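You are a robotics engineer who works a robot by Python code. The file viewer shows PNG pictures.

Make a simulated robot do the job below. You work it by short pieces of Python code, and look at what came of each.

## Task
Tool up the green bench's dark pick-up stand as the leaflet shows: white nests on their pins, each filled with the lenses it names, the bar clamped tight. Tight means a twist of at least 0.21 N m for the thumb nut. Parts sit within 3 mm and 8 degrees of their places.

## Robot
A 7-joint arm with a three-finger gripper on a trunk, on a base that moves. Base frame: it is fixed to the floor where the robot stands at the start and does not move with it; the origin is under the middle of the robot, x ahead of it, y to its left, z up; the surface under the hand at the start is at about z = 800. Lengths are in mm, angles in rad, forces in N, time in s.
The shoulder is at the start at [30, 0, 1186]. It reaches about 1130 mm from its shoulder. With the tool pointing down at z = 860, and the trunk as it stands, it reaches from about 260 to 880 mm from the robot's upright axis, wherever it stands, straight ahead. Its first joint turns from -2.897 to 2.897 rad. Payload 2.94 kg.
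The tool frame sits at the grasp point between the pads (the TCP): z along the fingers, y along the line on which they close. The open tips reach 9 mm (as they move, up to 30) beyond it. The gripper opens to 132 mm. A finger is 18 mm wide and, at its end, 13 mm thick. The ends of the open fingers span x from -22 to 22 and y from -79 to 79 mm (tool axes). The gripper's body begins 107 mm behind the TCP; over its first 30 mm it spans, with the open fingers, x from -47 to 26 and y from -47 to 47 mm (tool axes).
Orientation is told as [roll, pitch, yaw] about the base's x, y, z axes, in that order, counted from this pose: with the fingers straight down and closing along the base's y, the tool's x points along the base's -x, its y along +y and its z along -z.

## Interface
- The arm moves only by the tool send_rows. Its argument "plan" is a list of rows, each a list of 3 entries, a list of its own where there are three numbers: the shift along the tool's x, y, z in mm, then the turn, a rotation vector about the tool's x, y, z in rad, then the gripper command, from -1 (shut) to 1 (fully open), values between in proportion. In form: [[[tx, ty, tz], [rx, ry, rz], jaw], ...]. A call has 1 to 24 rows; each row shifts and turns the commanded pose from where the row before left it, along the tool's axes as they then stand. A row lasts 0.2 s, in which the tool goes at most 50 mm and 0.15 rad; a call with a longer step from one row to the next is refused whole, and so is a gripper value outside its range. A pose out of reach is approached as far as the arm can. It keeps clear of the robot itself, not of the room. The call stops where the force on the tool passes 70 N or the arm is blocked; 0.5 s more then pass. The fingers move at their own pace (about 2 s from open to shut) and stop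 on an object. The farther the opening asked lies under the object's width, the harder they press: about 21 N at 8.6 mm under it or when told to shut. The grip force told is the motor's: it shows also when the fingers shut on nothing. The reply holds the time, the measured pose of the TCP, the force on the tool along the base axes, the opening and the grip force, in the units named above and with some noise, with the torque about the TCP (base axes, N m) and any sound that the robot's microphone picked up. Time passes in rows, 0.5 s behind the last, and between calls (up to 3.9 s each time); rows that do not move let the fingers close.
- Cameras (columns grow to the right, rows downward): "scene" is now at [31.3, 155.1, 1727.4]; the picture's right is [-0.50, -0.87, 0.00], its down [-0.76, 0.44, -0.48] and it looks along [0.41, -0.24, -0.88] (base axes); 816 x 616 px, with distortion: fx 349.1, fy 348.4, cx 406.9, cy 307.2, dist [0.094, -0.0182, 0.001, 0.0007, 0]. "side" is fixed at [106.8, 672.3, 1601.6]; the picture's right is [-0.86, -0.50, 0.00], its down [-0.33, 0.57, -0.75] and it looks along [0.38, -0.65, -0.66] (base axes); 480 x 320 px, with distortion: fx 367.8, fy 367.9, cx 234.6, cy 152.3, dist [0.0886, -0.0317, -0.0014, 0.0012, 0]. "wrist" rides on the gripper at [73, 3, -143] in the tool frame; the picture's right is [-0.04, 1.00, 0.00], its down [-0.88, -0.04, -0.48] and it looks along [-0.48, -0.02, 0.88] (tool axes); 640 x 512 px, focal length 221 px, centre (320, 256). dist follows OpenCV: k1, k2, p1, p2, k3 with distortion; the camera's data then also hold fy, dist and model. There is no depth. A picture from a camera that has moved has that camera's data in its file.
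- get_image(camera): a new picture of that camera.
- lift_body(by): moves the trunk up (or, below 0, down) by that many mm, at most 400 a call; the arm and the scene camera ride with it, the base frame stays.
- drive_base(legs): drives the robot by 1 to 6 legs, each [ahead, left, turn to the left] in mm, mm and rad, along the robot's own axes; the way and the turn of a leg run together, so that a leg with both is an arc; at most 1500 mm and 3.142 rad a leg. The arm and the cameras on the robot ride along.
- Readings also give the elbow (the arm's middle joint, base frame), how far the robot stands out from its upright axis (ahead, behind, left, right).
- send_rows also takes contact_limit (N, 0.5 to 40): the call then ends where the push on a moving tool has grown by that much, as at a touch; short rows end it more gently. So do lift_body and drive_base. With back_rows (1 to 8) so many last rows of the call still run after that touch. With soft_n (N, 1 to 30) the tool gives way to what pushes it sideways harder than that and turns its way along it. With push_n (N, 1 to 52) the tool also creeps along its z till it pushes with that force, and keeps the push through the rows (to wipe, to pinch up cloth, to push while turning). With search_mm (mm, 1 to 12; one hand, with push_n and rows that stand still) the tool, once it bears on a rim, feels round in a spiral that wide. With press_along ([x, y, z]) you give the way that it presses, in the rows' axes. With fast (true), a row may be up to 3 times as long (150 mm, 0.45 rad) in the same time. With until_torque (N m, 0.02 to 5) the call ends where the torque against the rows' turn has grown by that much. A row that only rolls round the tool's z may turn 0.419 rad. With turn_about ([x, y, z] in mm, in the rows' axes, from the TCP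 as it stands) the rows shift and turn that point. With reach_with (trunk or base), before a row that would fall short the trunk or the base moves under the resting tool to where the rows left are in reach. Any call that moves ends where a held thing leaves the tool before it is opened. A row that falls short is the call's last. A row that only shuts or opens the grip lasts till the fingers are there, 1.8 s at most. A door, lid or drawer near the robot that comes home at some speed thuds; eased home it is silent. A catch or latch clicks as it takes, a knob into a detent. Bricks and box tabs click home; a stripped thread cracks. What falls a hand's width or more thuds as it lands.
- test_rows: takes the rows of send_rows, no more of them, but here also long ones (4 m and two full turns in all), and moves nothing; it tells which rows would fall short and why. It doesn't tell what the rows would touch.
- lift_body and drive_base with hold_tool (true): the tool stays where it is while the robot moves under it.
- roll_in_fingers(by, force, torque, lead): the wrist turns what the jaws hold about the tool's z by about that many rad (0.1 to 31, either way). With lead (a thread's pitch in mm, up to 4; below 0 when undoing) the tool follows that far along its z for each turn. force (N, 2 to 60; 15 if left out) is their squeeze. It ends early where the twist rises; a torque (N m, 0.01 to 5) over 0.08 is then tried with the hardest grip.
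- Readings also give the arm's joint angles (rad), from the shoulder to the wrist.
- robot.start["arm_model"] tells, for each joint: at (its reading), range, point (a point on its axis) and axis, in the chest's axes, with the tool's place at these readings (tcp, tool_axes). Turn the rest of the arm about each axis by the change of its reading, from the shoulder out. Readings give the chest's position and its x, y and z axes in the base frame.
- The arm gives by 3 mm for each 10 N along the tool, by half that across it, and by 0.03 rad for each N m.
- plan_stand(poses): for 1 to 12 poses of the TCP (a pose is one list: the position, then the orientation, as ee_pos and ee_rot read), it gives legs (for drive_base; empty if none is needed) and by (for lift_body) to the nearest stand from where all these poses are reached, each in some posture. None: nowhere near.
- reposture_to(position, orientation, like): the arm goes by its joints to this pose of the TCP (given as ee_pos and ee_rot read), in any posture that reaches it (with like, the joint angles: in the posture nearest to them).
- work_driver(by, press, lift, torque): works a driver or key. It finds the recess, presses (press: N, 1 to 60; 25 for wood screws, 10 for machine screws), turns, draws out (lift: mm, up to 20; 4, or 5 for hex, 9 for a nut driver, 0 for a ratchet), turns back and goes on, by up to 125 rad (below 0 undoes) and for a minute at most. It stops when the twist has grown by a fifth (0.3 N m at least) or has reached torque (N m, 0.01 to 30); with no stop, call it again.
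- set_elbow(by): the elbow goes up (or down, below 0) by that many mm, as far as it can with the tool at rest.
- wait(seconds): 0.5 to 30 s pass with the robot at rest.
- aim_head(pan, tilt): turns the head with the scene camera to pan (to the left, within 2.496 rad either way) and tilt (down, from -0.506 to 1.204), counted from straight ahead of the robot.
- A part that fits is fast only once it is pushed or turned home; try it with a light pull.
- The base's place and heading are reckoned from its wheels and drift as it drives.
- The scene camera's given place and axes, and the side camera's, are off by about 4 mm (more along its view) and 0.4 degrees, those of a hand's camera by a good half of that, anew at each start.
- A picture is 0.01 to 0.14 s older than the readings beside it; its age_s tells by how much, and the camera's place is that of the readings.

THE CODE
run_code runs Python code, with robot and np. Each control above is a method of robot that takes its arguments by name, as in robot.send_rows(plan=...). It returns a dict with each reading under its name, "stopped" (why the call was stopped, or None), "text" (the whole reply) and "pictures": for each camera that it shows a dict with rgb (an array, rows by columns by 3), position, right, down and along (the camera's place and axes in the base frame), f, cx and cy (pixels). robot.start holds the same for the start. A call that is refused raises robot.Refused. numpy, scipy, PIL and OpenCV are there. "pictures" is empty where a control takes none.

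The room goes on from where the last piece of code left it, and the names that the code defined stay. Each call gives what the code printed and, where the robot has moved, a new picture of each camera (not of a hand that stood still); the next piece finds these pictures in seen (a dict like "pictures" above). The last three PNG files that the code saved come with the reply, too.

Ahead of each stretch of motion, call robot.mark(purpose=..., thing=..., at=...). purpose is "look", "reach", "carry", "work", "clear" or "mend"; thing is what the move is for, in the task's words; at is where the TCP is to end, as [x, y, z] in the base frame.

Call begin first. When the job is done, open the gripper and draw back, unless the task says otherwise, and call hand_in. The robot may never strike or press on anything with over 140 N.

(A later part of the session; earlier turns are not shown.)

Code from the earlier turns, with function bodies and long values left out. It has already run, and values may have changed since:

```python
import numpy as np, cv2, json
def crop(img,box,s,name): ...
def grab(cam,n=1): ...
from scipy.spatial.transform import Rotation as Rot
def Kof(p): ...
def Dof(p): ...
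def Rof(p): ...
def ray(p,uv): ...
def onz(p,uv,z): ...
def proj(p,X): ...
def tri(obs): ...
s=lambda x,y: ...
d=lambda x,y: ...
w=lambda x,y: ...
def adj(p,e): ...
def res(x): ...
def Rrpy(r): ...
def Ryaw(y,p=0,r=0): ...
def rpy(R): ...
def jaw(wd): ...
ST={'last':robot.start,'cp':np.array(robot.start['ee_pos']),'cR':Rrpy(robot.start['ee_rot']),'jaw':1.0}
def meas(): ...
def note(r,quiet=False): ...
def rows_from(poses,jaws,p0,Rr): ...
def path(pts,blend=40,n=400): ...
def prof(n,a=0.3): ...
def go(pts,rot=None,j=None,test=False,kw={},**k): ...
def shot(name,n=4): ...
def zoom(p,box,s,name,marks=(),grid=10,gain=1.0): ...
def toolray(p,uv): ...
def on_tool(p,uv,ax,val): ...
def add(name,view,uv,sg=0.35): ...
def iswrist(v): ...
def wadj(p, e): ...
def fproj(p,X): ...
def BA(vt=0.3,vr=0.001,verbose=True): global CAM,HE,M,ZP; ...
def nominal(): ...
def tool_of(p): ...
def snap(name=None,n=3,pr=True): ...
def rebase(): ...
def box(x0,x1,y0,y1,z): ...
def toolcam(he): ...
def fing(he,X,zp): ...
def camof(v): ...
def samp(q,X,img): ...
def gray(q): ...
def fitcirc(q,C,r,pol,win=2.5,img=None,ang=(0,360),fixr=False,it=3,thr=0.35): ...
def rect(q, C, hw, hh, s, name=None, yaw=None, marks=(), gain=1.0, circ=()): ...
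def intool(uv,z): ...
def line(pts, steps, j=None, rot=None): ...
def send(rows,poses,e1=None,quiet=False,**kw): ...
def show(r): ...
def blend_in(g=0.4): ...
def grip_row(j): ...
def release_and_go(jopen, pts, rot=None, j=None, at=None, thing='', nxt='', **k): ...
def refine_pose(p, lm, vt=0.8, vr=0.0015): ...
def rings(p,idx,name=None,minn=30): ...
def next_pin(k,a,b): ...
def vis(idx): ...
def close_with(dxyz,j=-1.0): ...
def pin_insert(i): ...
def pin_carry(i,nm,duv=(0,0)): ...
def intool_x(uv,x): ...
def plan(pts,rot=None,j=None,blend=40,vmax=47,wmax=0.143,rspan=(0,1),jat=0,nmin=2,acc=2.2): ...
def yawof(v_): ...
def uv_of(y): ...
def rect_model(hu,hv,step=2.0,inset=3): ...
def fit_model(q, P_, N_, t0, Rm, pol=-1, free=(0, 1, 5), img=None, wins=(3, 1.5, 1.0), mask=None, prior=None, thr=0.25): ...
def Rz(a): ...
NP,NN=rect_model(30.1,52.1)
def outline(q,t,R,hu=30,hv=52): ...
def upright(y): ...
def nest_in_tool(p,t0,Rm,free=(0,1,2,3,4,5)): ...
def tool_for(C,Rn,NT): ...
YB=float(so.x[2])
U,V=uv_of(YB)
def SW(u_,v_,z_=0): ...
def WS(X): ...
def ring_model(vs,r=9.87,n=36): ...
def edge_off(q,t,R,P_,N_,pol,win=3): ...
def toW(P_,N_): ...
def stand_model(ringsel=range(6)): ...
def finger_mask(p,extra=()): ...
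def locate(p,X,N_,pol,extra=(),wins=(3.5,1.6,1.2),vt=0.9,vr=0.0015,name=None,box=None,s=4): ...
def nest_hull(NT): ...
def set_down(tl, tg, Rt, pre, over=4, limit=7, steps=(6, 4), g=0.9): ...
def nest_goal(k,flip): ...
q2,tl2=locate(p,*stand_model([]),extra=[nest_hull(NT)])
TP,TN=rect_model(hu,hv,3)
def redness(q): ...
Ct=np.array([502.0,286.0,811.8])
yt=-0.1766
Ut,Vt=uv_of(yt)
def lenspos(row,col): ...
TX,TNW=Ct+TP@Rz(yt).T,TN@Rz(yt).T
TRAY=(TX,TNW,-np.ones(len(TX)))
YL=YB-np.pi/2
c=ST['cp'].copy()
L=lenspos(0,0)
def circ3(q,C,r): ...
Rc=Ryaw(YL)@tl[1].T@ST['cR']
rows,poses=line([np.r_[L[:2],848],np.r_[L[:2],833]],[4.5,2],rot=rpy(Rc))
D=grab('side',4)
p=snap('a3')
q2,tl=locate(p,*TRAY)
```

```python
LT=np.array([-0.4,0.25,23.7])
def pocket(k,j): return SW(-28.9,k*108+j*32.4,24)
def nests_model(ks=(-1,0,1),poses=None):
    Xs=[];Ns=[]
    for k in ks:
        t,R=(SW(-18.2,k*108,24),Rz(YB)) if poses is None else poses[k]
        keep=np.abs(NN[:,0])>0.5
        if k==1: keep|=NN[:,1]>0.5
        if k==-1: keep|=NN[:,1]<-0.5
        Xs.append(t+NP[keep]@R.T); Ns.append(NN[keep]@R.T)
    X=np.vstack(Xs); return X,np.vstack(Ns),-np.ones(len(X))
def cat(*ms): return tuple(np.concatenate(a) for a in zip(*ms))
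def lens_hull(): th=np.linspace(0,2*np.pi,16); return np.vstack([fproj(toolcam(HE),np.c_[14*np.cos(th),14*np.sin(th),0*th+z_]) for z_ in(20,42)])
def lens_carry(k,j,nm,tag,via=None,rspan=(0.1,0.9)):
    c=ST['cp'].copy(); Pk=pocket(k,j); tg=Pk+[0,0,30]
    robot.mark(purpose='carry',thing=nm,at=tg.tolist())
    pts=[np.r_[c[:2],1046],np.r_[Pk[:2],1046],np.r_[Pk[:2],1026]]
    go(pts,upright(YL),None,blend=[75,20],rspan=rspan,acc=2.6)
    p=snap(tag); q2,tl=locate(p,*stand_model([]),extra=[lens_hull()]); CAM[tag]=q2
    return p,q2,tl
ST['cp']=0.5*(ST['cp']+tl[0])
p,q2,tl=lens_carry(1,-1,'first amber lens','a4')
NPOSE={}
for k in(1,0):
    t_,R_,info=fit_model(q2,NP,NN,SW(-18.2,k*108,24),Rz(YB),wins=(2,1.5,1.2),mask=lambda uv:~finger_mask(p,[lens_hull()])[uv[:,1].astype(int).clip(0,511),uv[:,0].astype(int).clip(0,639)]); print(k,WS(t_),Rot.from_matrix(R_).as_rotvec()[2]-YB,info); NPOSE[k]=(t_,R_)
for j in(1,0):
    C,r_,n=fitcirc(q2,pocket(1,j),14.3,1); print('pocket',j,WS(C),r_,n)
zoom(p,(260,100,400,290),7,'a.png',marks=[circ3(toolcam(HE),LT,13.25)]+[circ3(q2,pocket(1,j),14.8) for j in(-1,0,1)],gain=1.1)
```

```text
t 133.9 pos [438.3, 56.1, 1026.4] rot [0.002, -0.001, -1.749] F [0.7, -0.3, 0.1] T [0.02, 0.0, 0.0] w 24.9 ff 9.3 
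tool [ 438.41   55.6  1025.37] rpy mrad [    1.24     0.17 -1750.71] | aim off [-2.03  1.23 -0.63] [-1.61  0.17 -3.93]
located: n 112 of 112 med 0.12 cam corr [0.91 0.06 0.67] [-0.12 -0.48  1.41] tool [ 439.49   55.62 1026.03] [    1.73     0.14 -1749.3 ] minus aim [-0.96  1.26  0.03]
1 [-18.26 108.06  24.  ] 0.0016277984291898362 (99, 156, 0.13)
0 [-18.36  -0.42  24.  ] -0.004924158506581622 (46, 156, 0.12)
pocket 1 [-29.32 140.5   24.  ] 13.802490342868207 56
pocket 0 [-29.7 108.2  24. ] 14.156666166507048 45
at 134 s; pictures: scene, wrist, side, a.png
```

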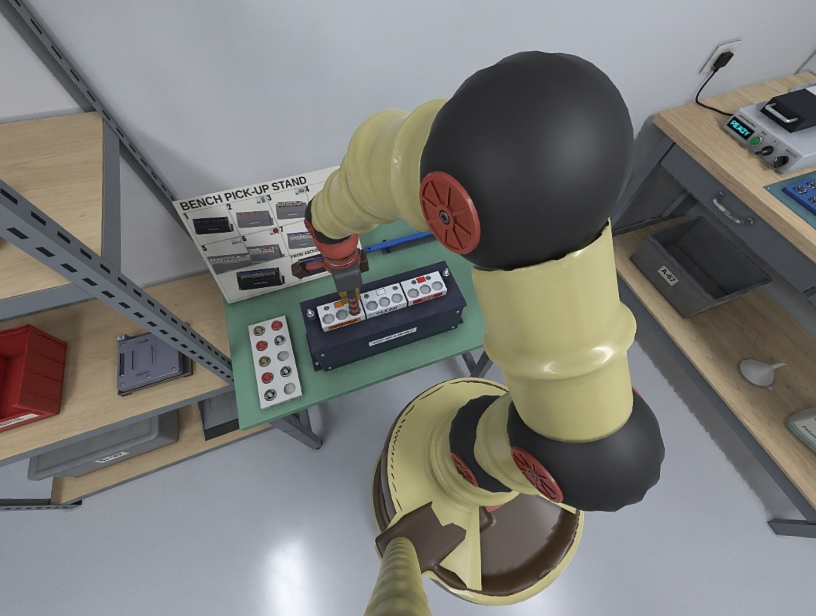

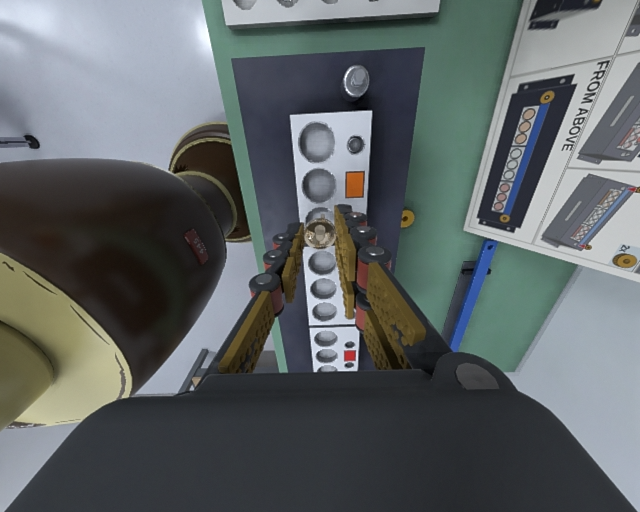

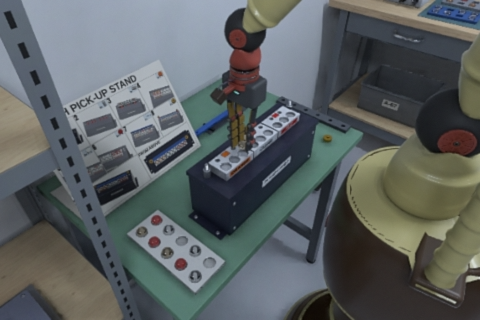

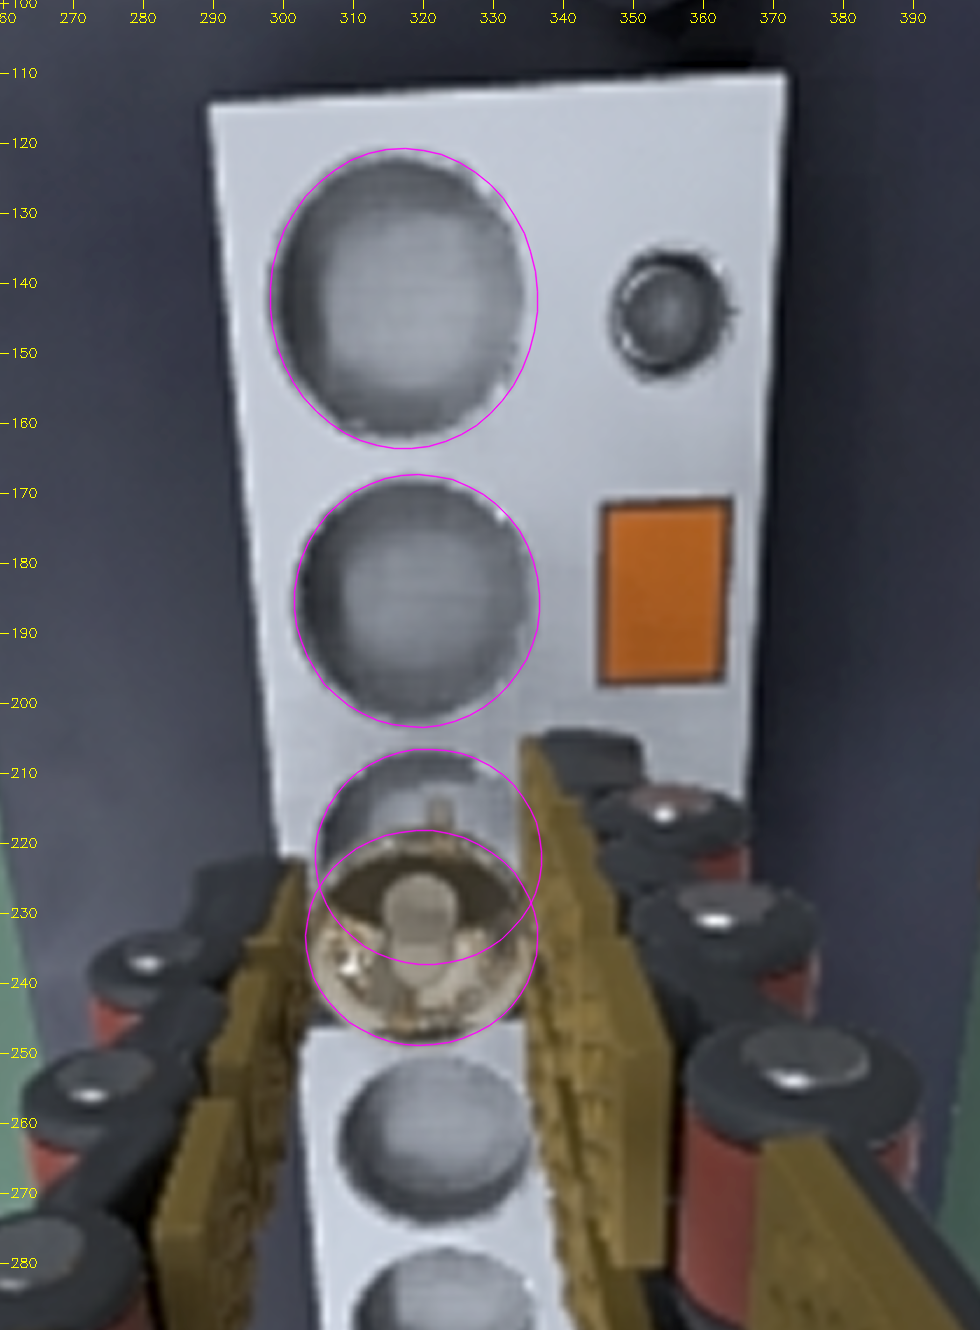

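```python
def pocket(k,j): return SW(-29.1,k*108+j*32.4,24)
def lens_set(k,j,tl,LT=LT):
    Pk=pocket(k,j); R=tl[1]; tg=Pk-R@np.array([LT[0],LT[1],30.0])
    ST['cp']=0.9*tl[0]+0.1*ST['cp']
    rows,poses=line([tg+[0,0,13],tg-[0,0,4.5]],[5,3.5])
    r=send(rows,poses,contact_limit=4)
    return r,r['ee_pos'][2]-tg[2]
r,dz=lens_set(1,-1,tl); print('dz',dz)
p=snap('a5'); q2,tl=locate(p,*cat(stand_model([]),nests_model()),extra=[lens_hull()]); CAM['a5']=q2
print('lens rim',WS(tl[0]+tl[1]@LT))
zoom(p,(270,185,380,275),11,'a.png',marks=[circ3(toolcam(HE),LT,13.25),circ3(q2,pocket(1,-1),14.8)],gain=1.1)
```

```text
t 136.0 pos [440.6, 55.2, 1005.0] rot [0.0, 0.002, -1.753] F [-1.8, 0.4, 3.3] T [-0.06, 0.02, -0.02] w 24.9 ff 9.7 STOP
   > stopped in row 7: the force on the tool changed by as much as was asked; the commanded pose now lies on the row's line, as far along as the tool got
dz 1.2538035244540424
tool [ 439.55   54.4  1002.77] rpy mrad [    0.05     1.16 -1751.49] | aim off [-0.47 -0.44 -2.23] [-2.8   1.16 -4.7 ]
located: n 230 of 230 med 0.13 cam corr [ 1.25 -0.54  0.74] [2.27 0.13 1.45] tool [ 440.88   54.15 1003.36] [   -0.49     3.36 -1750.03] minus aim [ 0.85 -0.69 -1.64]
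lens rim [-28.2   75.14  29.92]
at 136 s; pictures: scene, wrist, side, a.png
```

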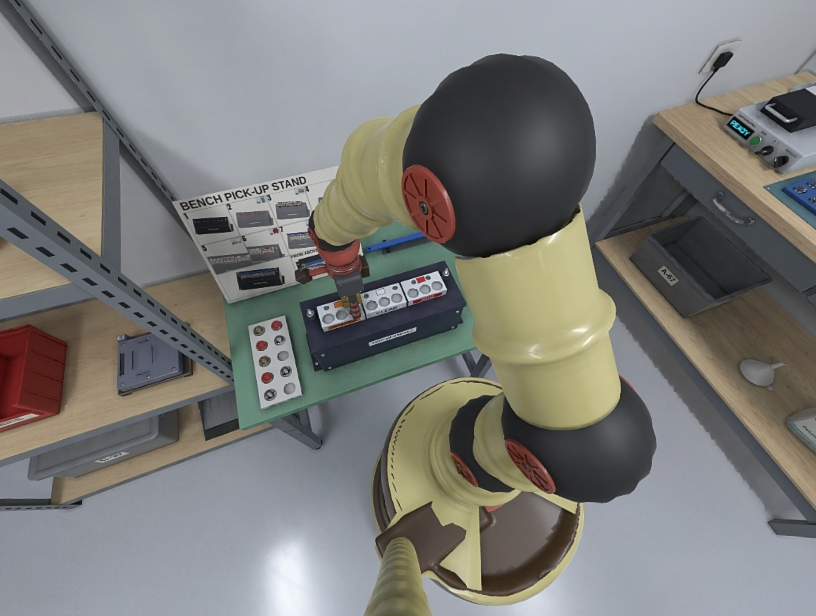

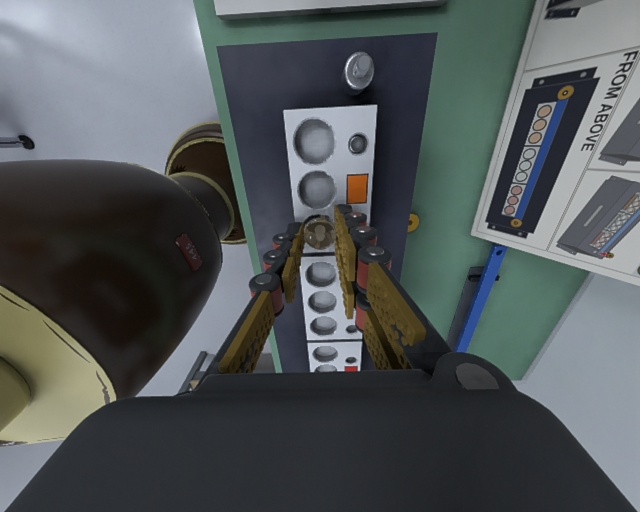

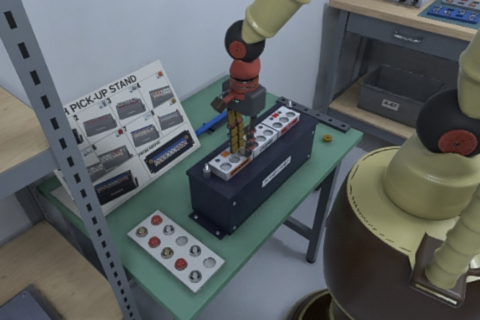

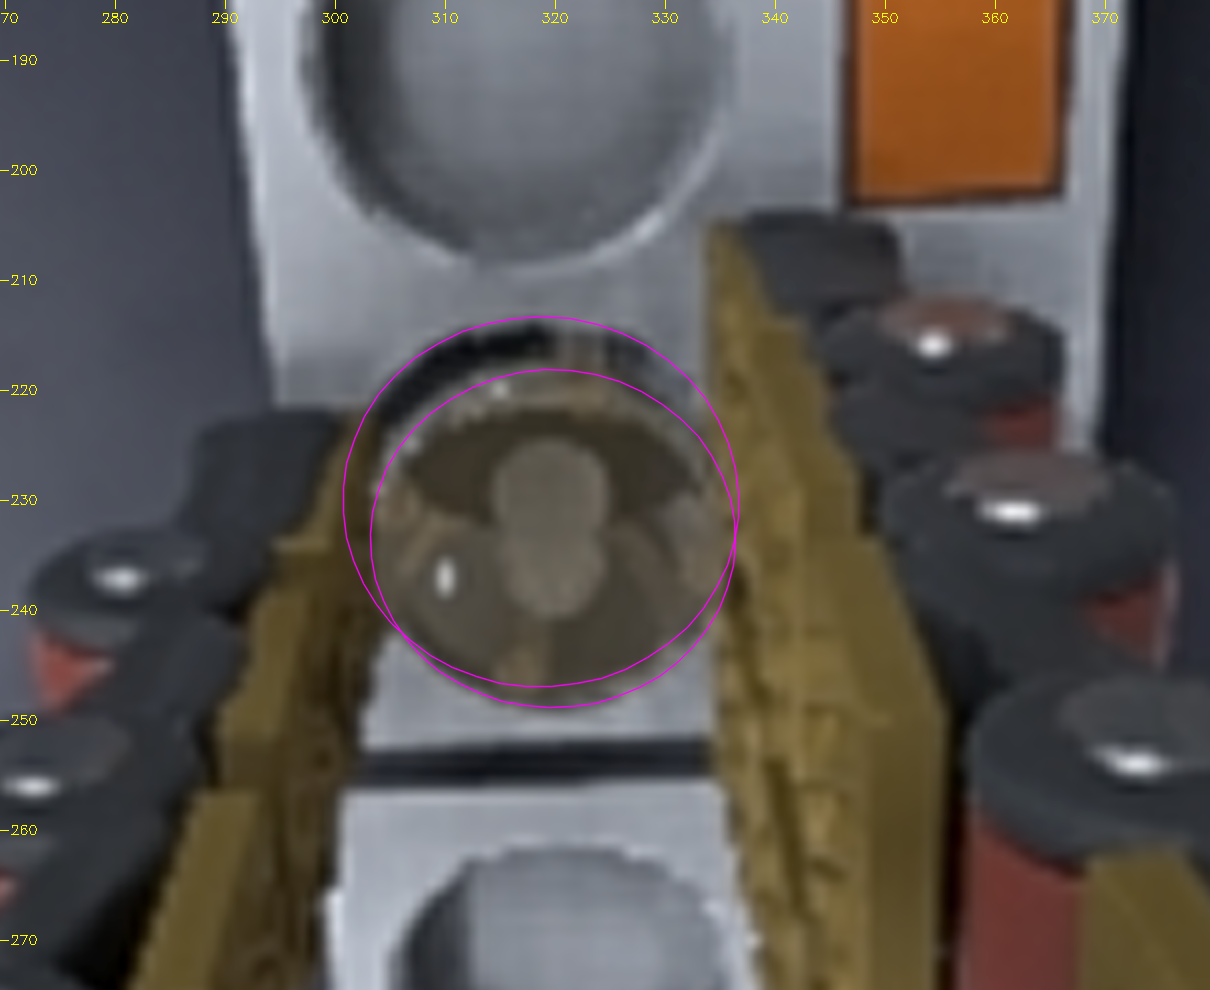

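```python
def lens_next(row,col,delta,a,b,tag):
    c=ST['cp'].copy(); L=lenspos(row,col); ST['L']=L
    release_and_go(jaw(35),[np.r_[c[:2],1040],np.r_[L[:2],1040],np.r_[L[:2],849]],upright(YL+delta),None,at=np.r_[L[:2],842],thing=a,nxt=b,blend=[22,60],rspan=(0.08,0.6 if delta<1 else 0.75),acc=2.6)
    p=snap(tag); q2,tl=locate(p,*TRAY); CAM[tag]=q2; ST['vis']=tl
    print('lens in tool',tl[1].T@(L+[0,0,6.2]-tl[0]))
    zoom(p,(270,185,380,275),8,'a.png',marks=[circ3(q2,L+[0,0,6.2],13.25)],gain=1.1)
def lens_grip(nm):
    tl=ST['vis']; L=ST['L']; ST['cp']=0.9*tl[0]+0.1*ST['cp']
    tg=np.r_[L[:2],0]-tl[1]@np.array([LT[0],LT[1],23.7]); tg[2]=Ct[2]+30.1
    robot.mark(purpose='reach',thing=nm,at=tg.tolist())
    rows,poses=line([tg],[4.5]); rows.append(grip_row(jaw(20))); poses.append(poses[-1])
    r=send(rows,poses)
    p=snap(); q2,tl=locate(p,*TRAY); ST['vis']=tl; lt=tl[1].T@(L+[0,0,6.2]-tl[0]); print('lens in tool',lt); ST['lt']=lt
    zoom(p,(285,200,355,265),8,'b.png',marks=[circ3(toolcam(HE),[LT[0],LT[1],lt[2]],13.25)],gain=1.1)
    ST['cp']=0.5*(ST['cp']+tl[0])
    return 23.5<r['width']<27 and lt[2]<25.8
ST['cp']=0.5*(ST['cp']+tl[0])
lens_next(2,1,0.25,'first amber lens','second amber lens','b1')
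```

```text
t 136.9 pos [441.1, 55.3, 1005.4] rot [0.0, 0.0, -1.753] F [-1.7, -1.1, 2.9] T [-0.04, -0.01, -0.03] w 34.6 ff 0.1 
   > mean force: [-1.29, 0.14, 2.38]
t 139.9 pos [507.8, 311.7, 846.5] rot [0.001, 0.0, -1.498] F [1.5, -0.1, 0.3] T [0.03, 0.03, 0.02] w 34.6 ff 0.3 
tool [507.1  310.76 846.95] rpy mrad [   -0.18    -0.16 -1497.12] | aim off [ 0.87  1.09 -2.05] [-2.94  0.55 -0.33]
located: n 136 of 136 med 0.12 cam corr [ 0.54 -0.53 -0.15] [ 0.92 -0.56  0.83] tool [507.77 310.36 846.74] [    0.44     0.72 -1496.28] minus aim [ 1.54  0.69 -2.26]
lens in tool [-0.59 -1.6  28.74]
at 140 s; pictures: scene, wrist, side, a.png
```

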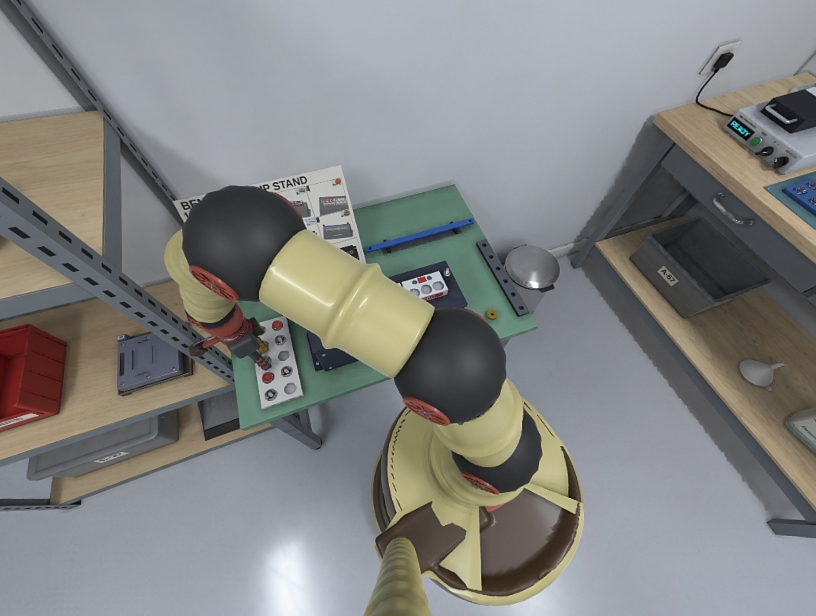

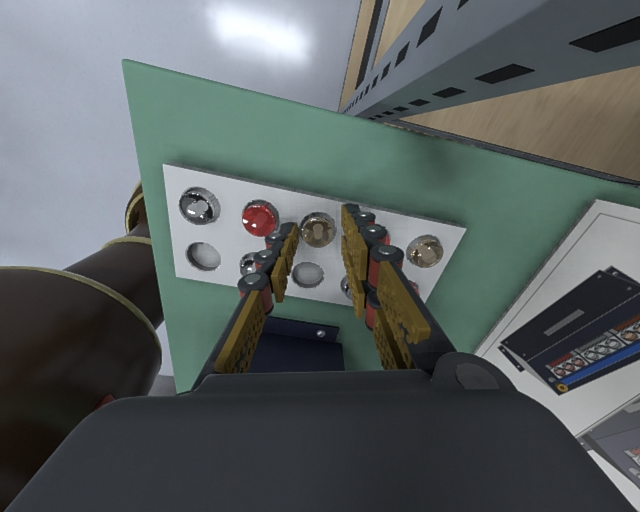

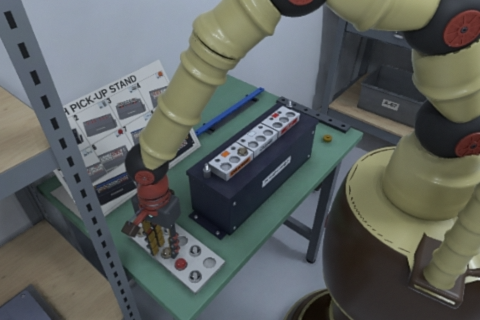

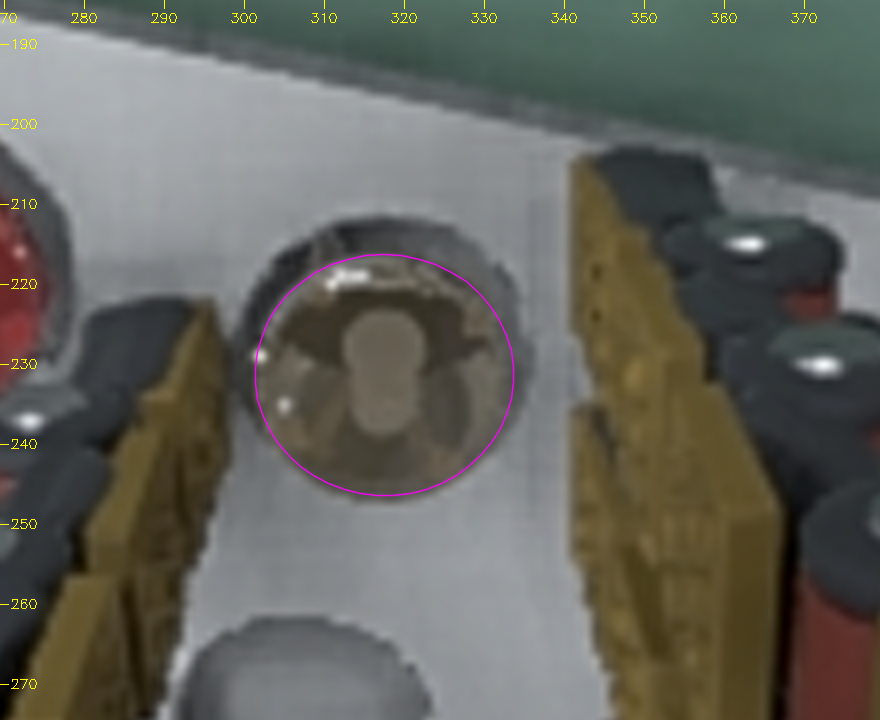

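```python
def lens_over(k,j,nm,tag,rspan=(0.45,0.95)):
    c=ST['cp'].copy(); Pk=pocket(k,j)
    robot.mark(purpose='carry',thing=nm,at=(Pk+[0,0,30]).tolist())
    go([np.r_[c[:2],1048],np.r_[Pk[:2],1048],np.r_[Pk[:2],1025]],upright(YL+0.003),None,blend=[70,20],rspan=rspan,acc=2.6)
    p=snap(tag); q2,tl=locate(p,*cat(stand_model([]),nests_model()),extra=[lens_hull()]); CAM[tag]=q2; ST['vis']=tl
    lt=[LT[0],LT[1],ST['lt'][2]]; print('lens off pocket',WS(tl[0]+tl[1]@np.array(lt))-WS(Pk))
    zoom(p,(265,150,385,300),7,'a.png',marks=[circ3(toolcam(HE),lt,13.25),circ3(q2,Pk,14.8)],gain=1.1)
if lens_grip('second amber lens'): lens_over(1,0,'second amber lens','b2')
```

```text
t 141.5 pos [505.6, 309.8, 842.6] rot [0.001, 0.0, -1.498] F [0.2, -0.1, 0.3] T [0.01, 0.01, 0.0] w 24.7 ff 8.9 
tool [505.18 310.91 843.54] rpy mrad [    0.06    -0.3  -1498.01] | aim off [-0.76  0.87  1.64] [-2.69  0.4  -1.22]
located: n 137 of 137 med 0.12 cam corr [ 0.33 -1.47 -0.53] [ 0.54 -0.72  1.44] tool [505.71 309.52 842.97] [    0.82     0.19 -1496.57] minus aim [-0.23 -0.52  1.07]
lens in tool [ 0.11  0.51 24.97]
t 144.4 pos [444.7, 85.6, 1026.8] rot [0.001, 0.0, -1.744] F [0.0, 0.3, 0.0] T [0.0, 0.01, 0.03] w 24.7 ff 7.8 
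tool [ 442.58   86.57 1025.67] rpy mrad [    1.56     0.95 -1743.9 ] | aim off [-3.37  0.28  0.67] [-1.28  0.96 -0.12]
located: n 192 of 192 med 0.13 cam corr [ 2.2  -0.58 -0.1 ] [-0.33  0.03  1.55] tool [ 444.88   85.92 1025.59] [    1.59     0.61 -1742.35] minus aim [-1.07 -0.38  0.59]
lens off pocket [-0.7  -0.94 26.87]
at 144 s; pictures: scene, wrist, side, b.png, a.png
```

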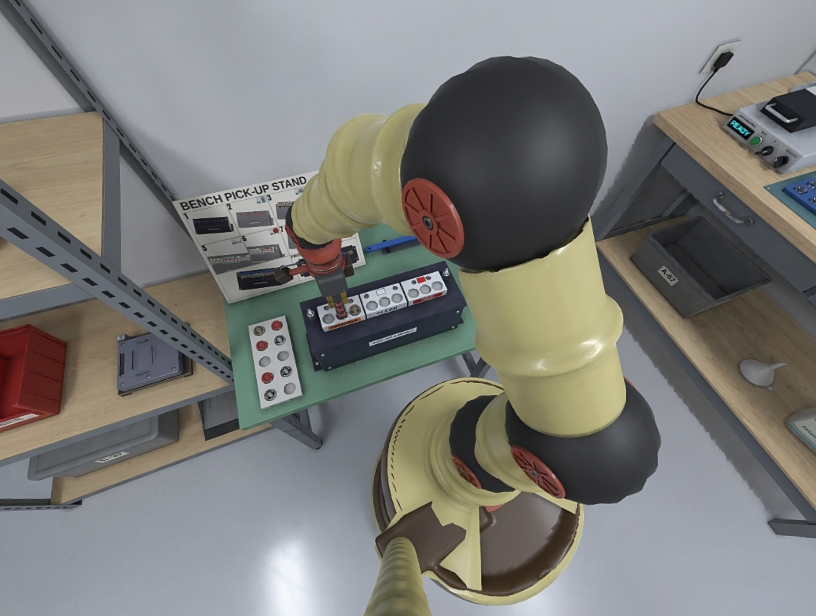

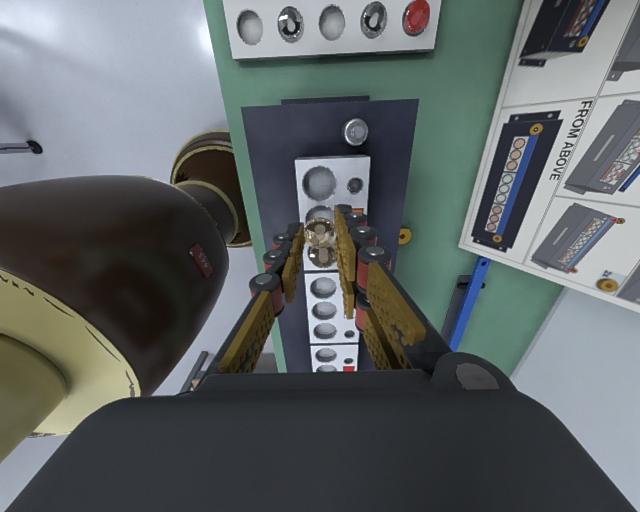

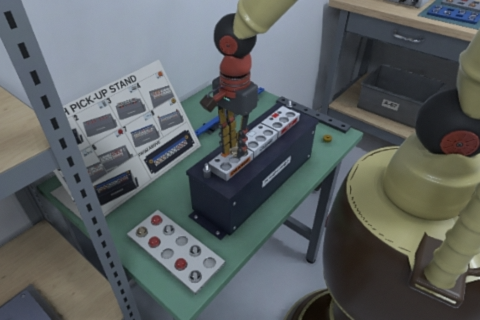

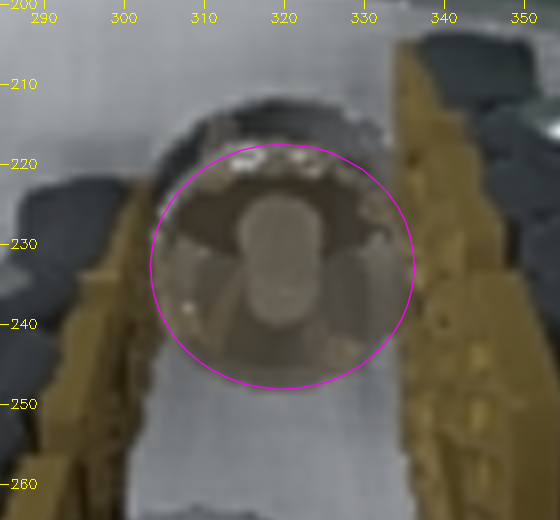

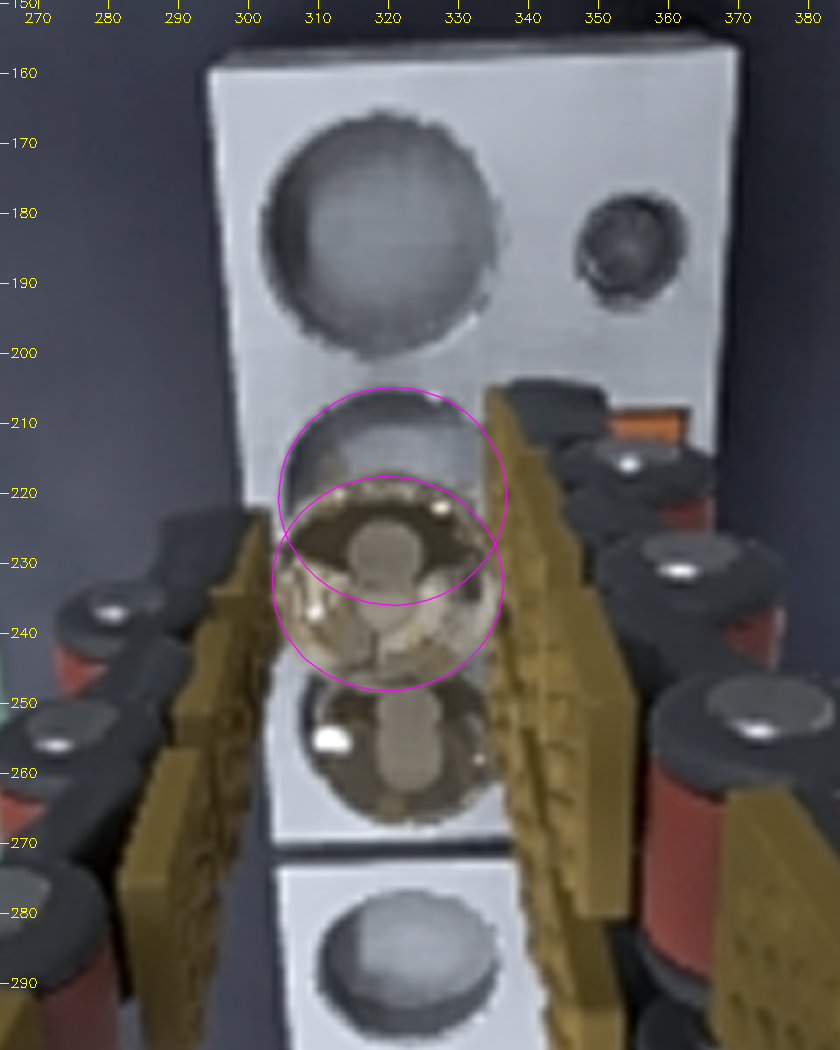

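```python
def lens_put(k,j,tag):
    tl=ST['vis']; Pk=pocket(k,j); lz=ST['lt'][2]; tg=Pk-tl[1]@np.array([LT[0],LT[1],lz+6.0])
    ST['cp']=0.8*tl[0]+0.2*ST['cp']
    rows,poses=line([tg+[0,0,13],tg-[0,0,4]],[5,3.5])
    r=send(rows,poses,contact_limit=3.5)
    p=snap(tag); q2,tl=locate(p,*cat(stand_model([]),nests_model()),extra=[lens_hull()]); CAM[tag]=q2; ST['vis']=tl
    lt=np.array([LT[0],LT[1],lz]); off=WS(tl[0]+tl[1]@lt)-WS(Pk); print('rim off pocket',off)
    zoom(p,(285,200,355,265),8,'b.png',marks=[circ3(toolcam(HE),lt,13.25),circ3(q2,Pk,14.8)],gain=1.1)
    ST['cp']=0.5*(ST['cp']+tl[0])
    return off[2]<8 and np.linalg.norm(off[:2])<2
def lens_next(row,col,delta,a,b,tag):
    L=lenspos(row,col); ST['L']=L
    robot.mark(purpose='clear',thing=a,at=[float(x) for x in ST['cp']])
    close_with([0,0,0.7],jaw(35)); c=ST['cp'].copy()
    robot.mark(purpose='reach',thing=b,at=np.r_[L[:2],842].tolist())
    go([np.r_[c[:2],1040],np.r_[L[:2],1040],np.r_[L[:2],850]],upright(YL+delta),None,blend=[22,60],rspan=(0.07,0.6),acc=2.6)
    p=snap(tag); q2,tl=locate(p,*TRAY); CAM[tag]=q2; ST['vis']=tl
    print('lens in tool',tl[1].T@(L+[0,0,6.2]-tl[0]))
    zoom(p,(270,185,380,275),8,'a.png',marks=[circ3(q2,L+[0,0,6.2],13.25)],gain=1.1)
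if lens_put(1,0,'b3'): lens_next(4,1,np.pi/2,'second amber lens','third amber lens','e1')
```

```text
t 146.4 pos [446.3, 87.4, 1004.8] rot [0.001, 0.002, -1.745] F [-0.2, 0.2, 1.1] T [0.0, 0.0, -0.03] w 24.7 ff 8.2 STOP
   > stopped in row 7: the force on the tool changed by as much as was asked; the commanded pose now lies on the row's line, as far along as the tool got
tool [ 446.5    87.29 1005.46] rpy mrad [    4.12     0.77 -1744.56] | aim off [0.77 0.57 0.66] [ 1.28  0.78 -0.77]
located: n 169 of 169 med 0.13 cam corr [-0.11 -0.46 -1.29] [-0.06  1.17  1.65] tool [ 446.34   86.79 1004.19] [    2.98     0.52 -1742.91] minus aim [ 0.61  0.08 -0.61]
rim off pocket [0.62 0.18 5.48]
t 147.6 pos [444.2, 87.1, 1004.5] rot [0.001, 0.0, -1.745] F [0.3, 0.4, -0.6] T [-0.01, 0.02, -0.01] w 35.0 ff 0.0 
t 152.3 pos [600.6, 294.1, 850.0] rot [-0.003, -0.002, -0.177] F [-0.1, -0.5, 0.0] T [-0.01, 0.0, 0.0] w 35.0 ff 0.1 
tool [600.88 293.97 850.89] rpy mrad [  -1.39   -2.45 -176.34] | aim off [-0.05  1.19  0.89] [-1.39  0.4  -0.35]
located: n 100 of 100 med 0.13 cam corr [ 0.09 -1.04 -0.5 ] [-0.23  0.03  0.59] tool [600.98 292.94 850.39] [  -1.62   -2.46 -175.75] minus aim [0.05 0.16 0.39]
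lens in tool [ 0.1  -0.12 32.39]
at 152 s; pictures: scene, wrist, side, b.png, a.png
```

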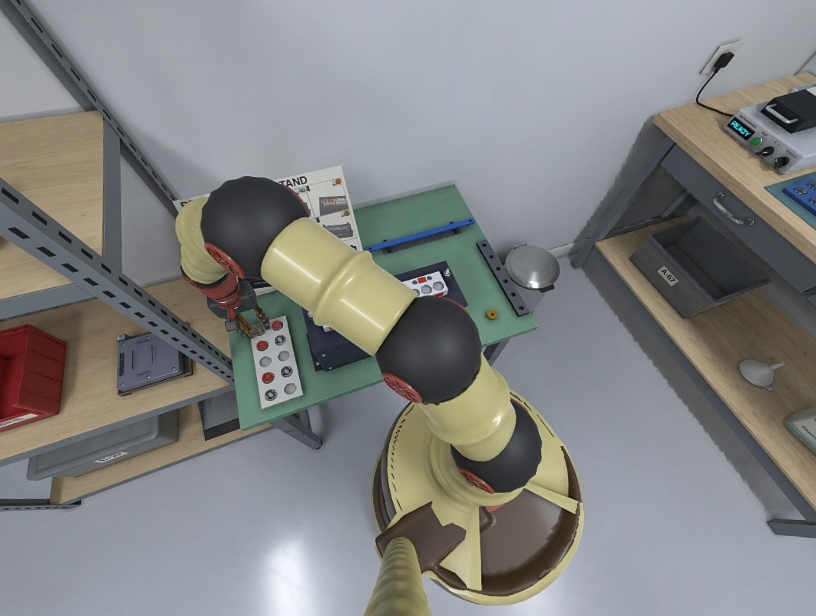

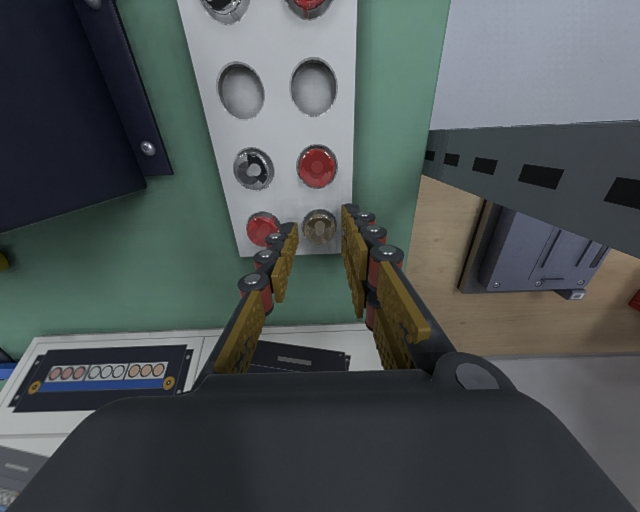

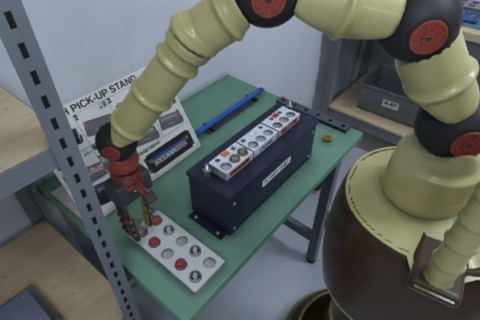

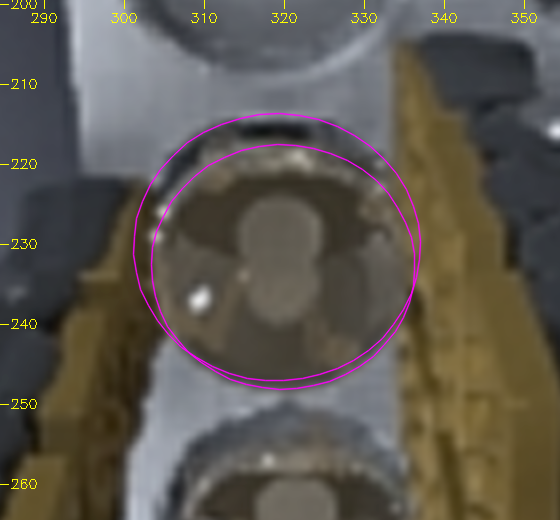

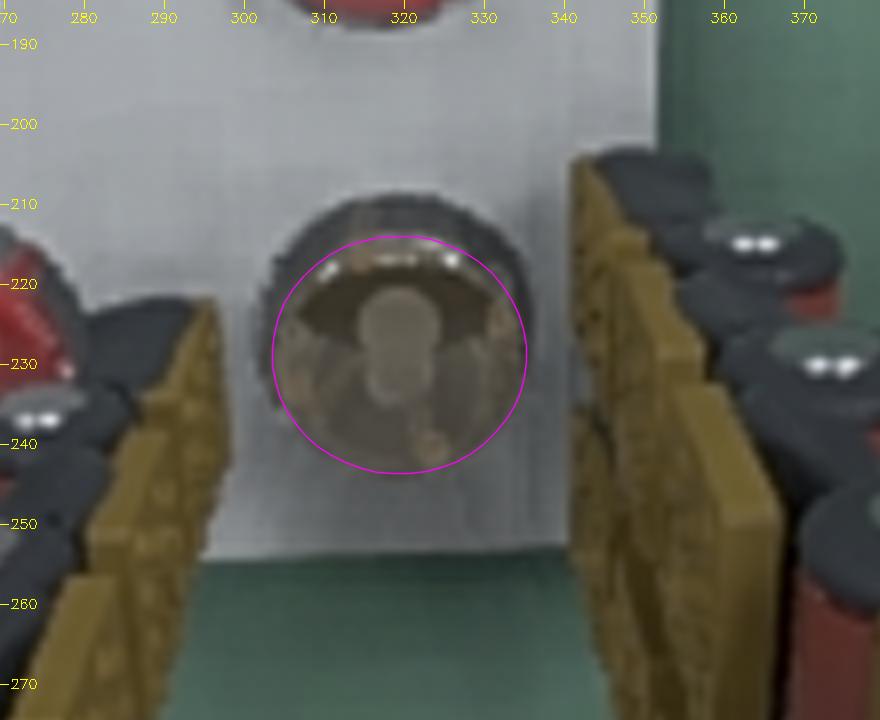

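```python
if lens_grip('third amber lens'): lens_over(1,1,'third amber lens','e2',rspan=(0.25,0.96))
```

```text
t 153.9 pos [599.8, 292.9, 841.3] rot [-0.004, -0.001, -0.177] F [-0.9, -0.8, 0.3] T [0.01, -0.01, 0.01] w 24.5 ff 8.2 
tool [600.39 292.44 841.89] rpy mrad [  -1.62   -1.31 -177.04] | aim off [-0.05 -0.21 -0.01] [-1.62  1.54 -1.05]
located: n 91 of 91 med 0.12 cam corr [-0.17 -0.12 -0.31] [0.04 0.37 0.65] tool [600.18 292.36 841.56] [  -1.64   -0.93 -176.39] minus aim [-0.26 -0.29 -0.34]
lens in tool [-0.65  0.58 23.56]
t 157.8 pos [450.6, 119.7, 1024.6] rot [0.001, -0.001, -1.743] F [-0.3, 0.4, -0.9] T [0.01, 0.02, 0.0] w 24.5 ff 8.5 
tool [ 449.29  118.59 1025.56] rpy mrad [    4.77    -1.4  -1743.48] | aim off [-2.37  0.41  0.56] [ 1.93 -1.39  0.3 ]
located: n 128 of 130 med 0.13 cam corr [ 1.12  0.15 -1.55] [0.09 0.05 2.05] tool [ 450.54  118.73 1024.  ] [    4.71    -1.32 -1741.43] minus aim [-1.12  0.54 -1.  ]
lens off pocket [-0.83 -0.09 26.7 ]
at 158 s; pictures: scene, wrist, side, b.png, a.png
```

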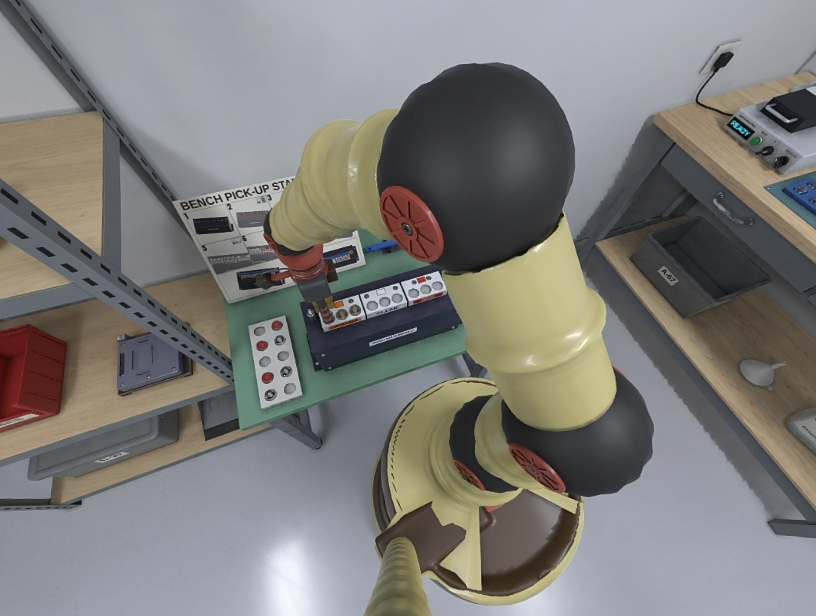

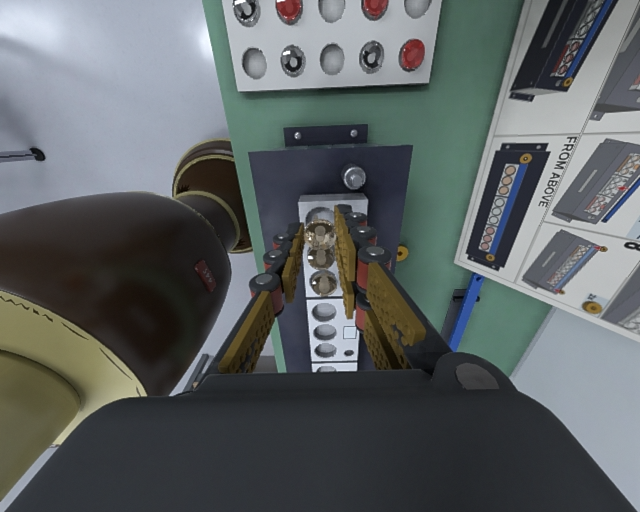

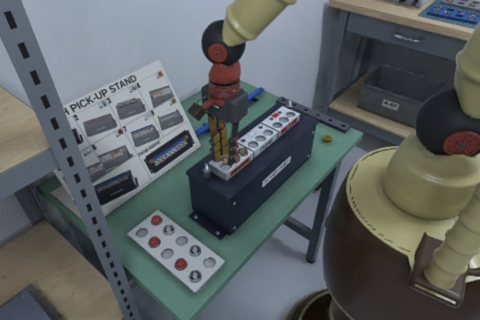

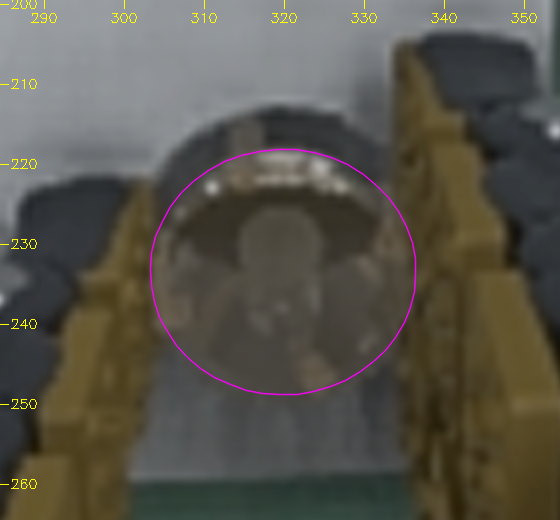

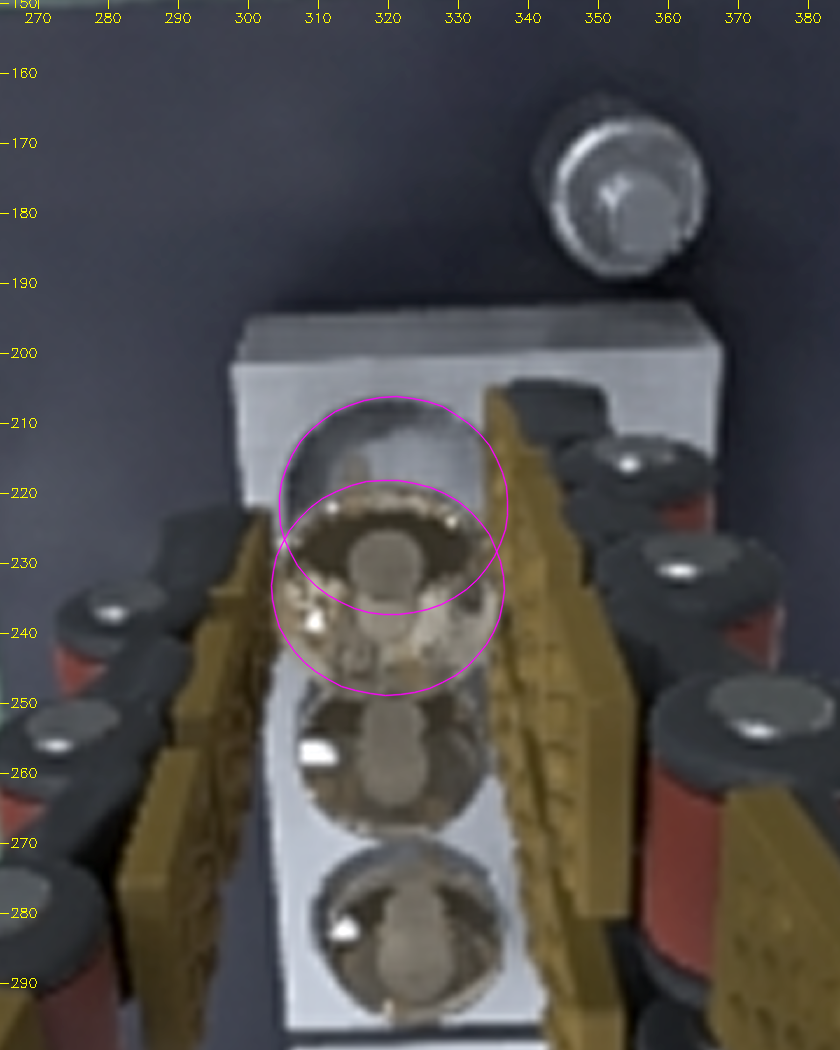

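```python
def lens_put(k,j,tag):
    tl=ST['vis']; Pk=pocket(k,j); lz=ST['lt'][2]; tg=Pk-tl[1]@np.array([LT[0],LT[1],lz+6.0])
    ST['cp']=0.85*(tl[0]+0.55*U)+0.15*ST['cp']
    rows,poses=line([tg+[0,0,13],tg-[0,0,4]],[5,3.5])
    r=send(rows,poses,contact_limit=3.5)
    p=snap(tag); q2,tl=locate(p,*cat(stand_model([]),nests_model()),extra=[lens_hull()]); CAM[tag]=q2; ST['vis']=tl
    lt=np.array([LT[0],LT[1],lz]); off=WS(tl[0]+tl[1]@lt)-WS(Pk); print('rim off pocket',off)
    zoom(p,(285,200,355,265),8,'b.png',marks=[circ3(toolcam(HE),lt,13.25),circ3(q2,Pk,14.8)],gain=1.1)
    ST['cp']=0.5*(ST['cp']+tl[0])
    return off[2]<8 and np.linalg.norm(off[:2])<2
if lens_put(1,1,'e3'): lens_next(1,0,0,'third amber lens','first clear lens','f1')
```

```text
t 159.9 pos [451.4, 119.4, 1001.8] rot [0.001, 0.001, -1.743] F [0.3, -1.3, 0.4] T [0.0, 0.05, 0.02] w 24.5 ff 8.6 STOP
   > stopped in row 7: the force on the tool changed by as much as was asked; the commanded pose now lies on the row's line, as far along as the tool got
tool [ 451.02  118.96 1003.64] rpy mrad [    3.87    -0.4  -1743.3 ] | aim off [-0.33  0.27  1.84] [ 1.03 -0.39  0.49]
located: n 104 of 105 med 0.13 cam corr [ 0.5  -0.53 -0.19] [-0.17 -0.06  1.94] tool [ 451.65  118.37 1003.46] [    3.95    -0.56 -1741.36] minus aim [ 0.31 -0.31  1.66]
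rim off pocket [ 0.31 -0.23  6.16]
t 160.8 pos [451.1, 119.2, 1002.3] rot [0.001, -0.001, -1.743] F [0.0, 0.1, -0.1] T [-0.02, -0.01, 0.0] w 34.9 ff 0.1 
t 163.2 pos [448.8, 272.0, 850.7] rot [0.001, -0.001, -1.743] F [-0.6, -0.6, -0.1] T [0.01, 0.02, -0.02] w 34.9 ff 0.1 
tool [448.76 273.68 849.94] rpy mrad [    3.09    -1.41 -1742.29] | aim off [-1.66  2.9  -0.06] [ 0.25 -1.41  4.5 ]
located: n 175 of 175 med 0.12 cam corr [ 0.35 -1.72 -0.25] [ 0.8  -0.2   0.33] tool [449.16 272.07 849.63] [    3.15    -0.58 -1741.96] minus aim [-1.26  1.29 -0.37]
lens in tool [-1.04  1.36 31.64]
at 163 s; pictures: scene, wrist, side, b.png, a.png
```

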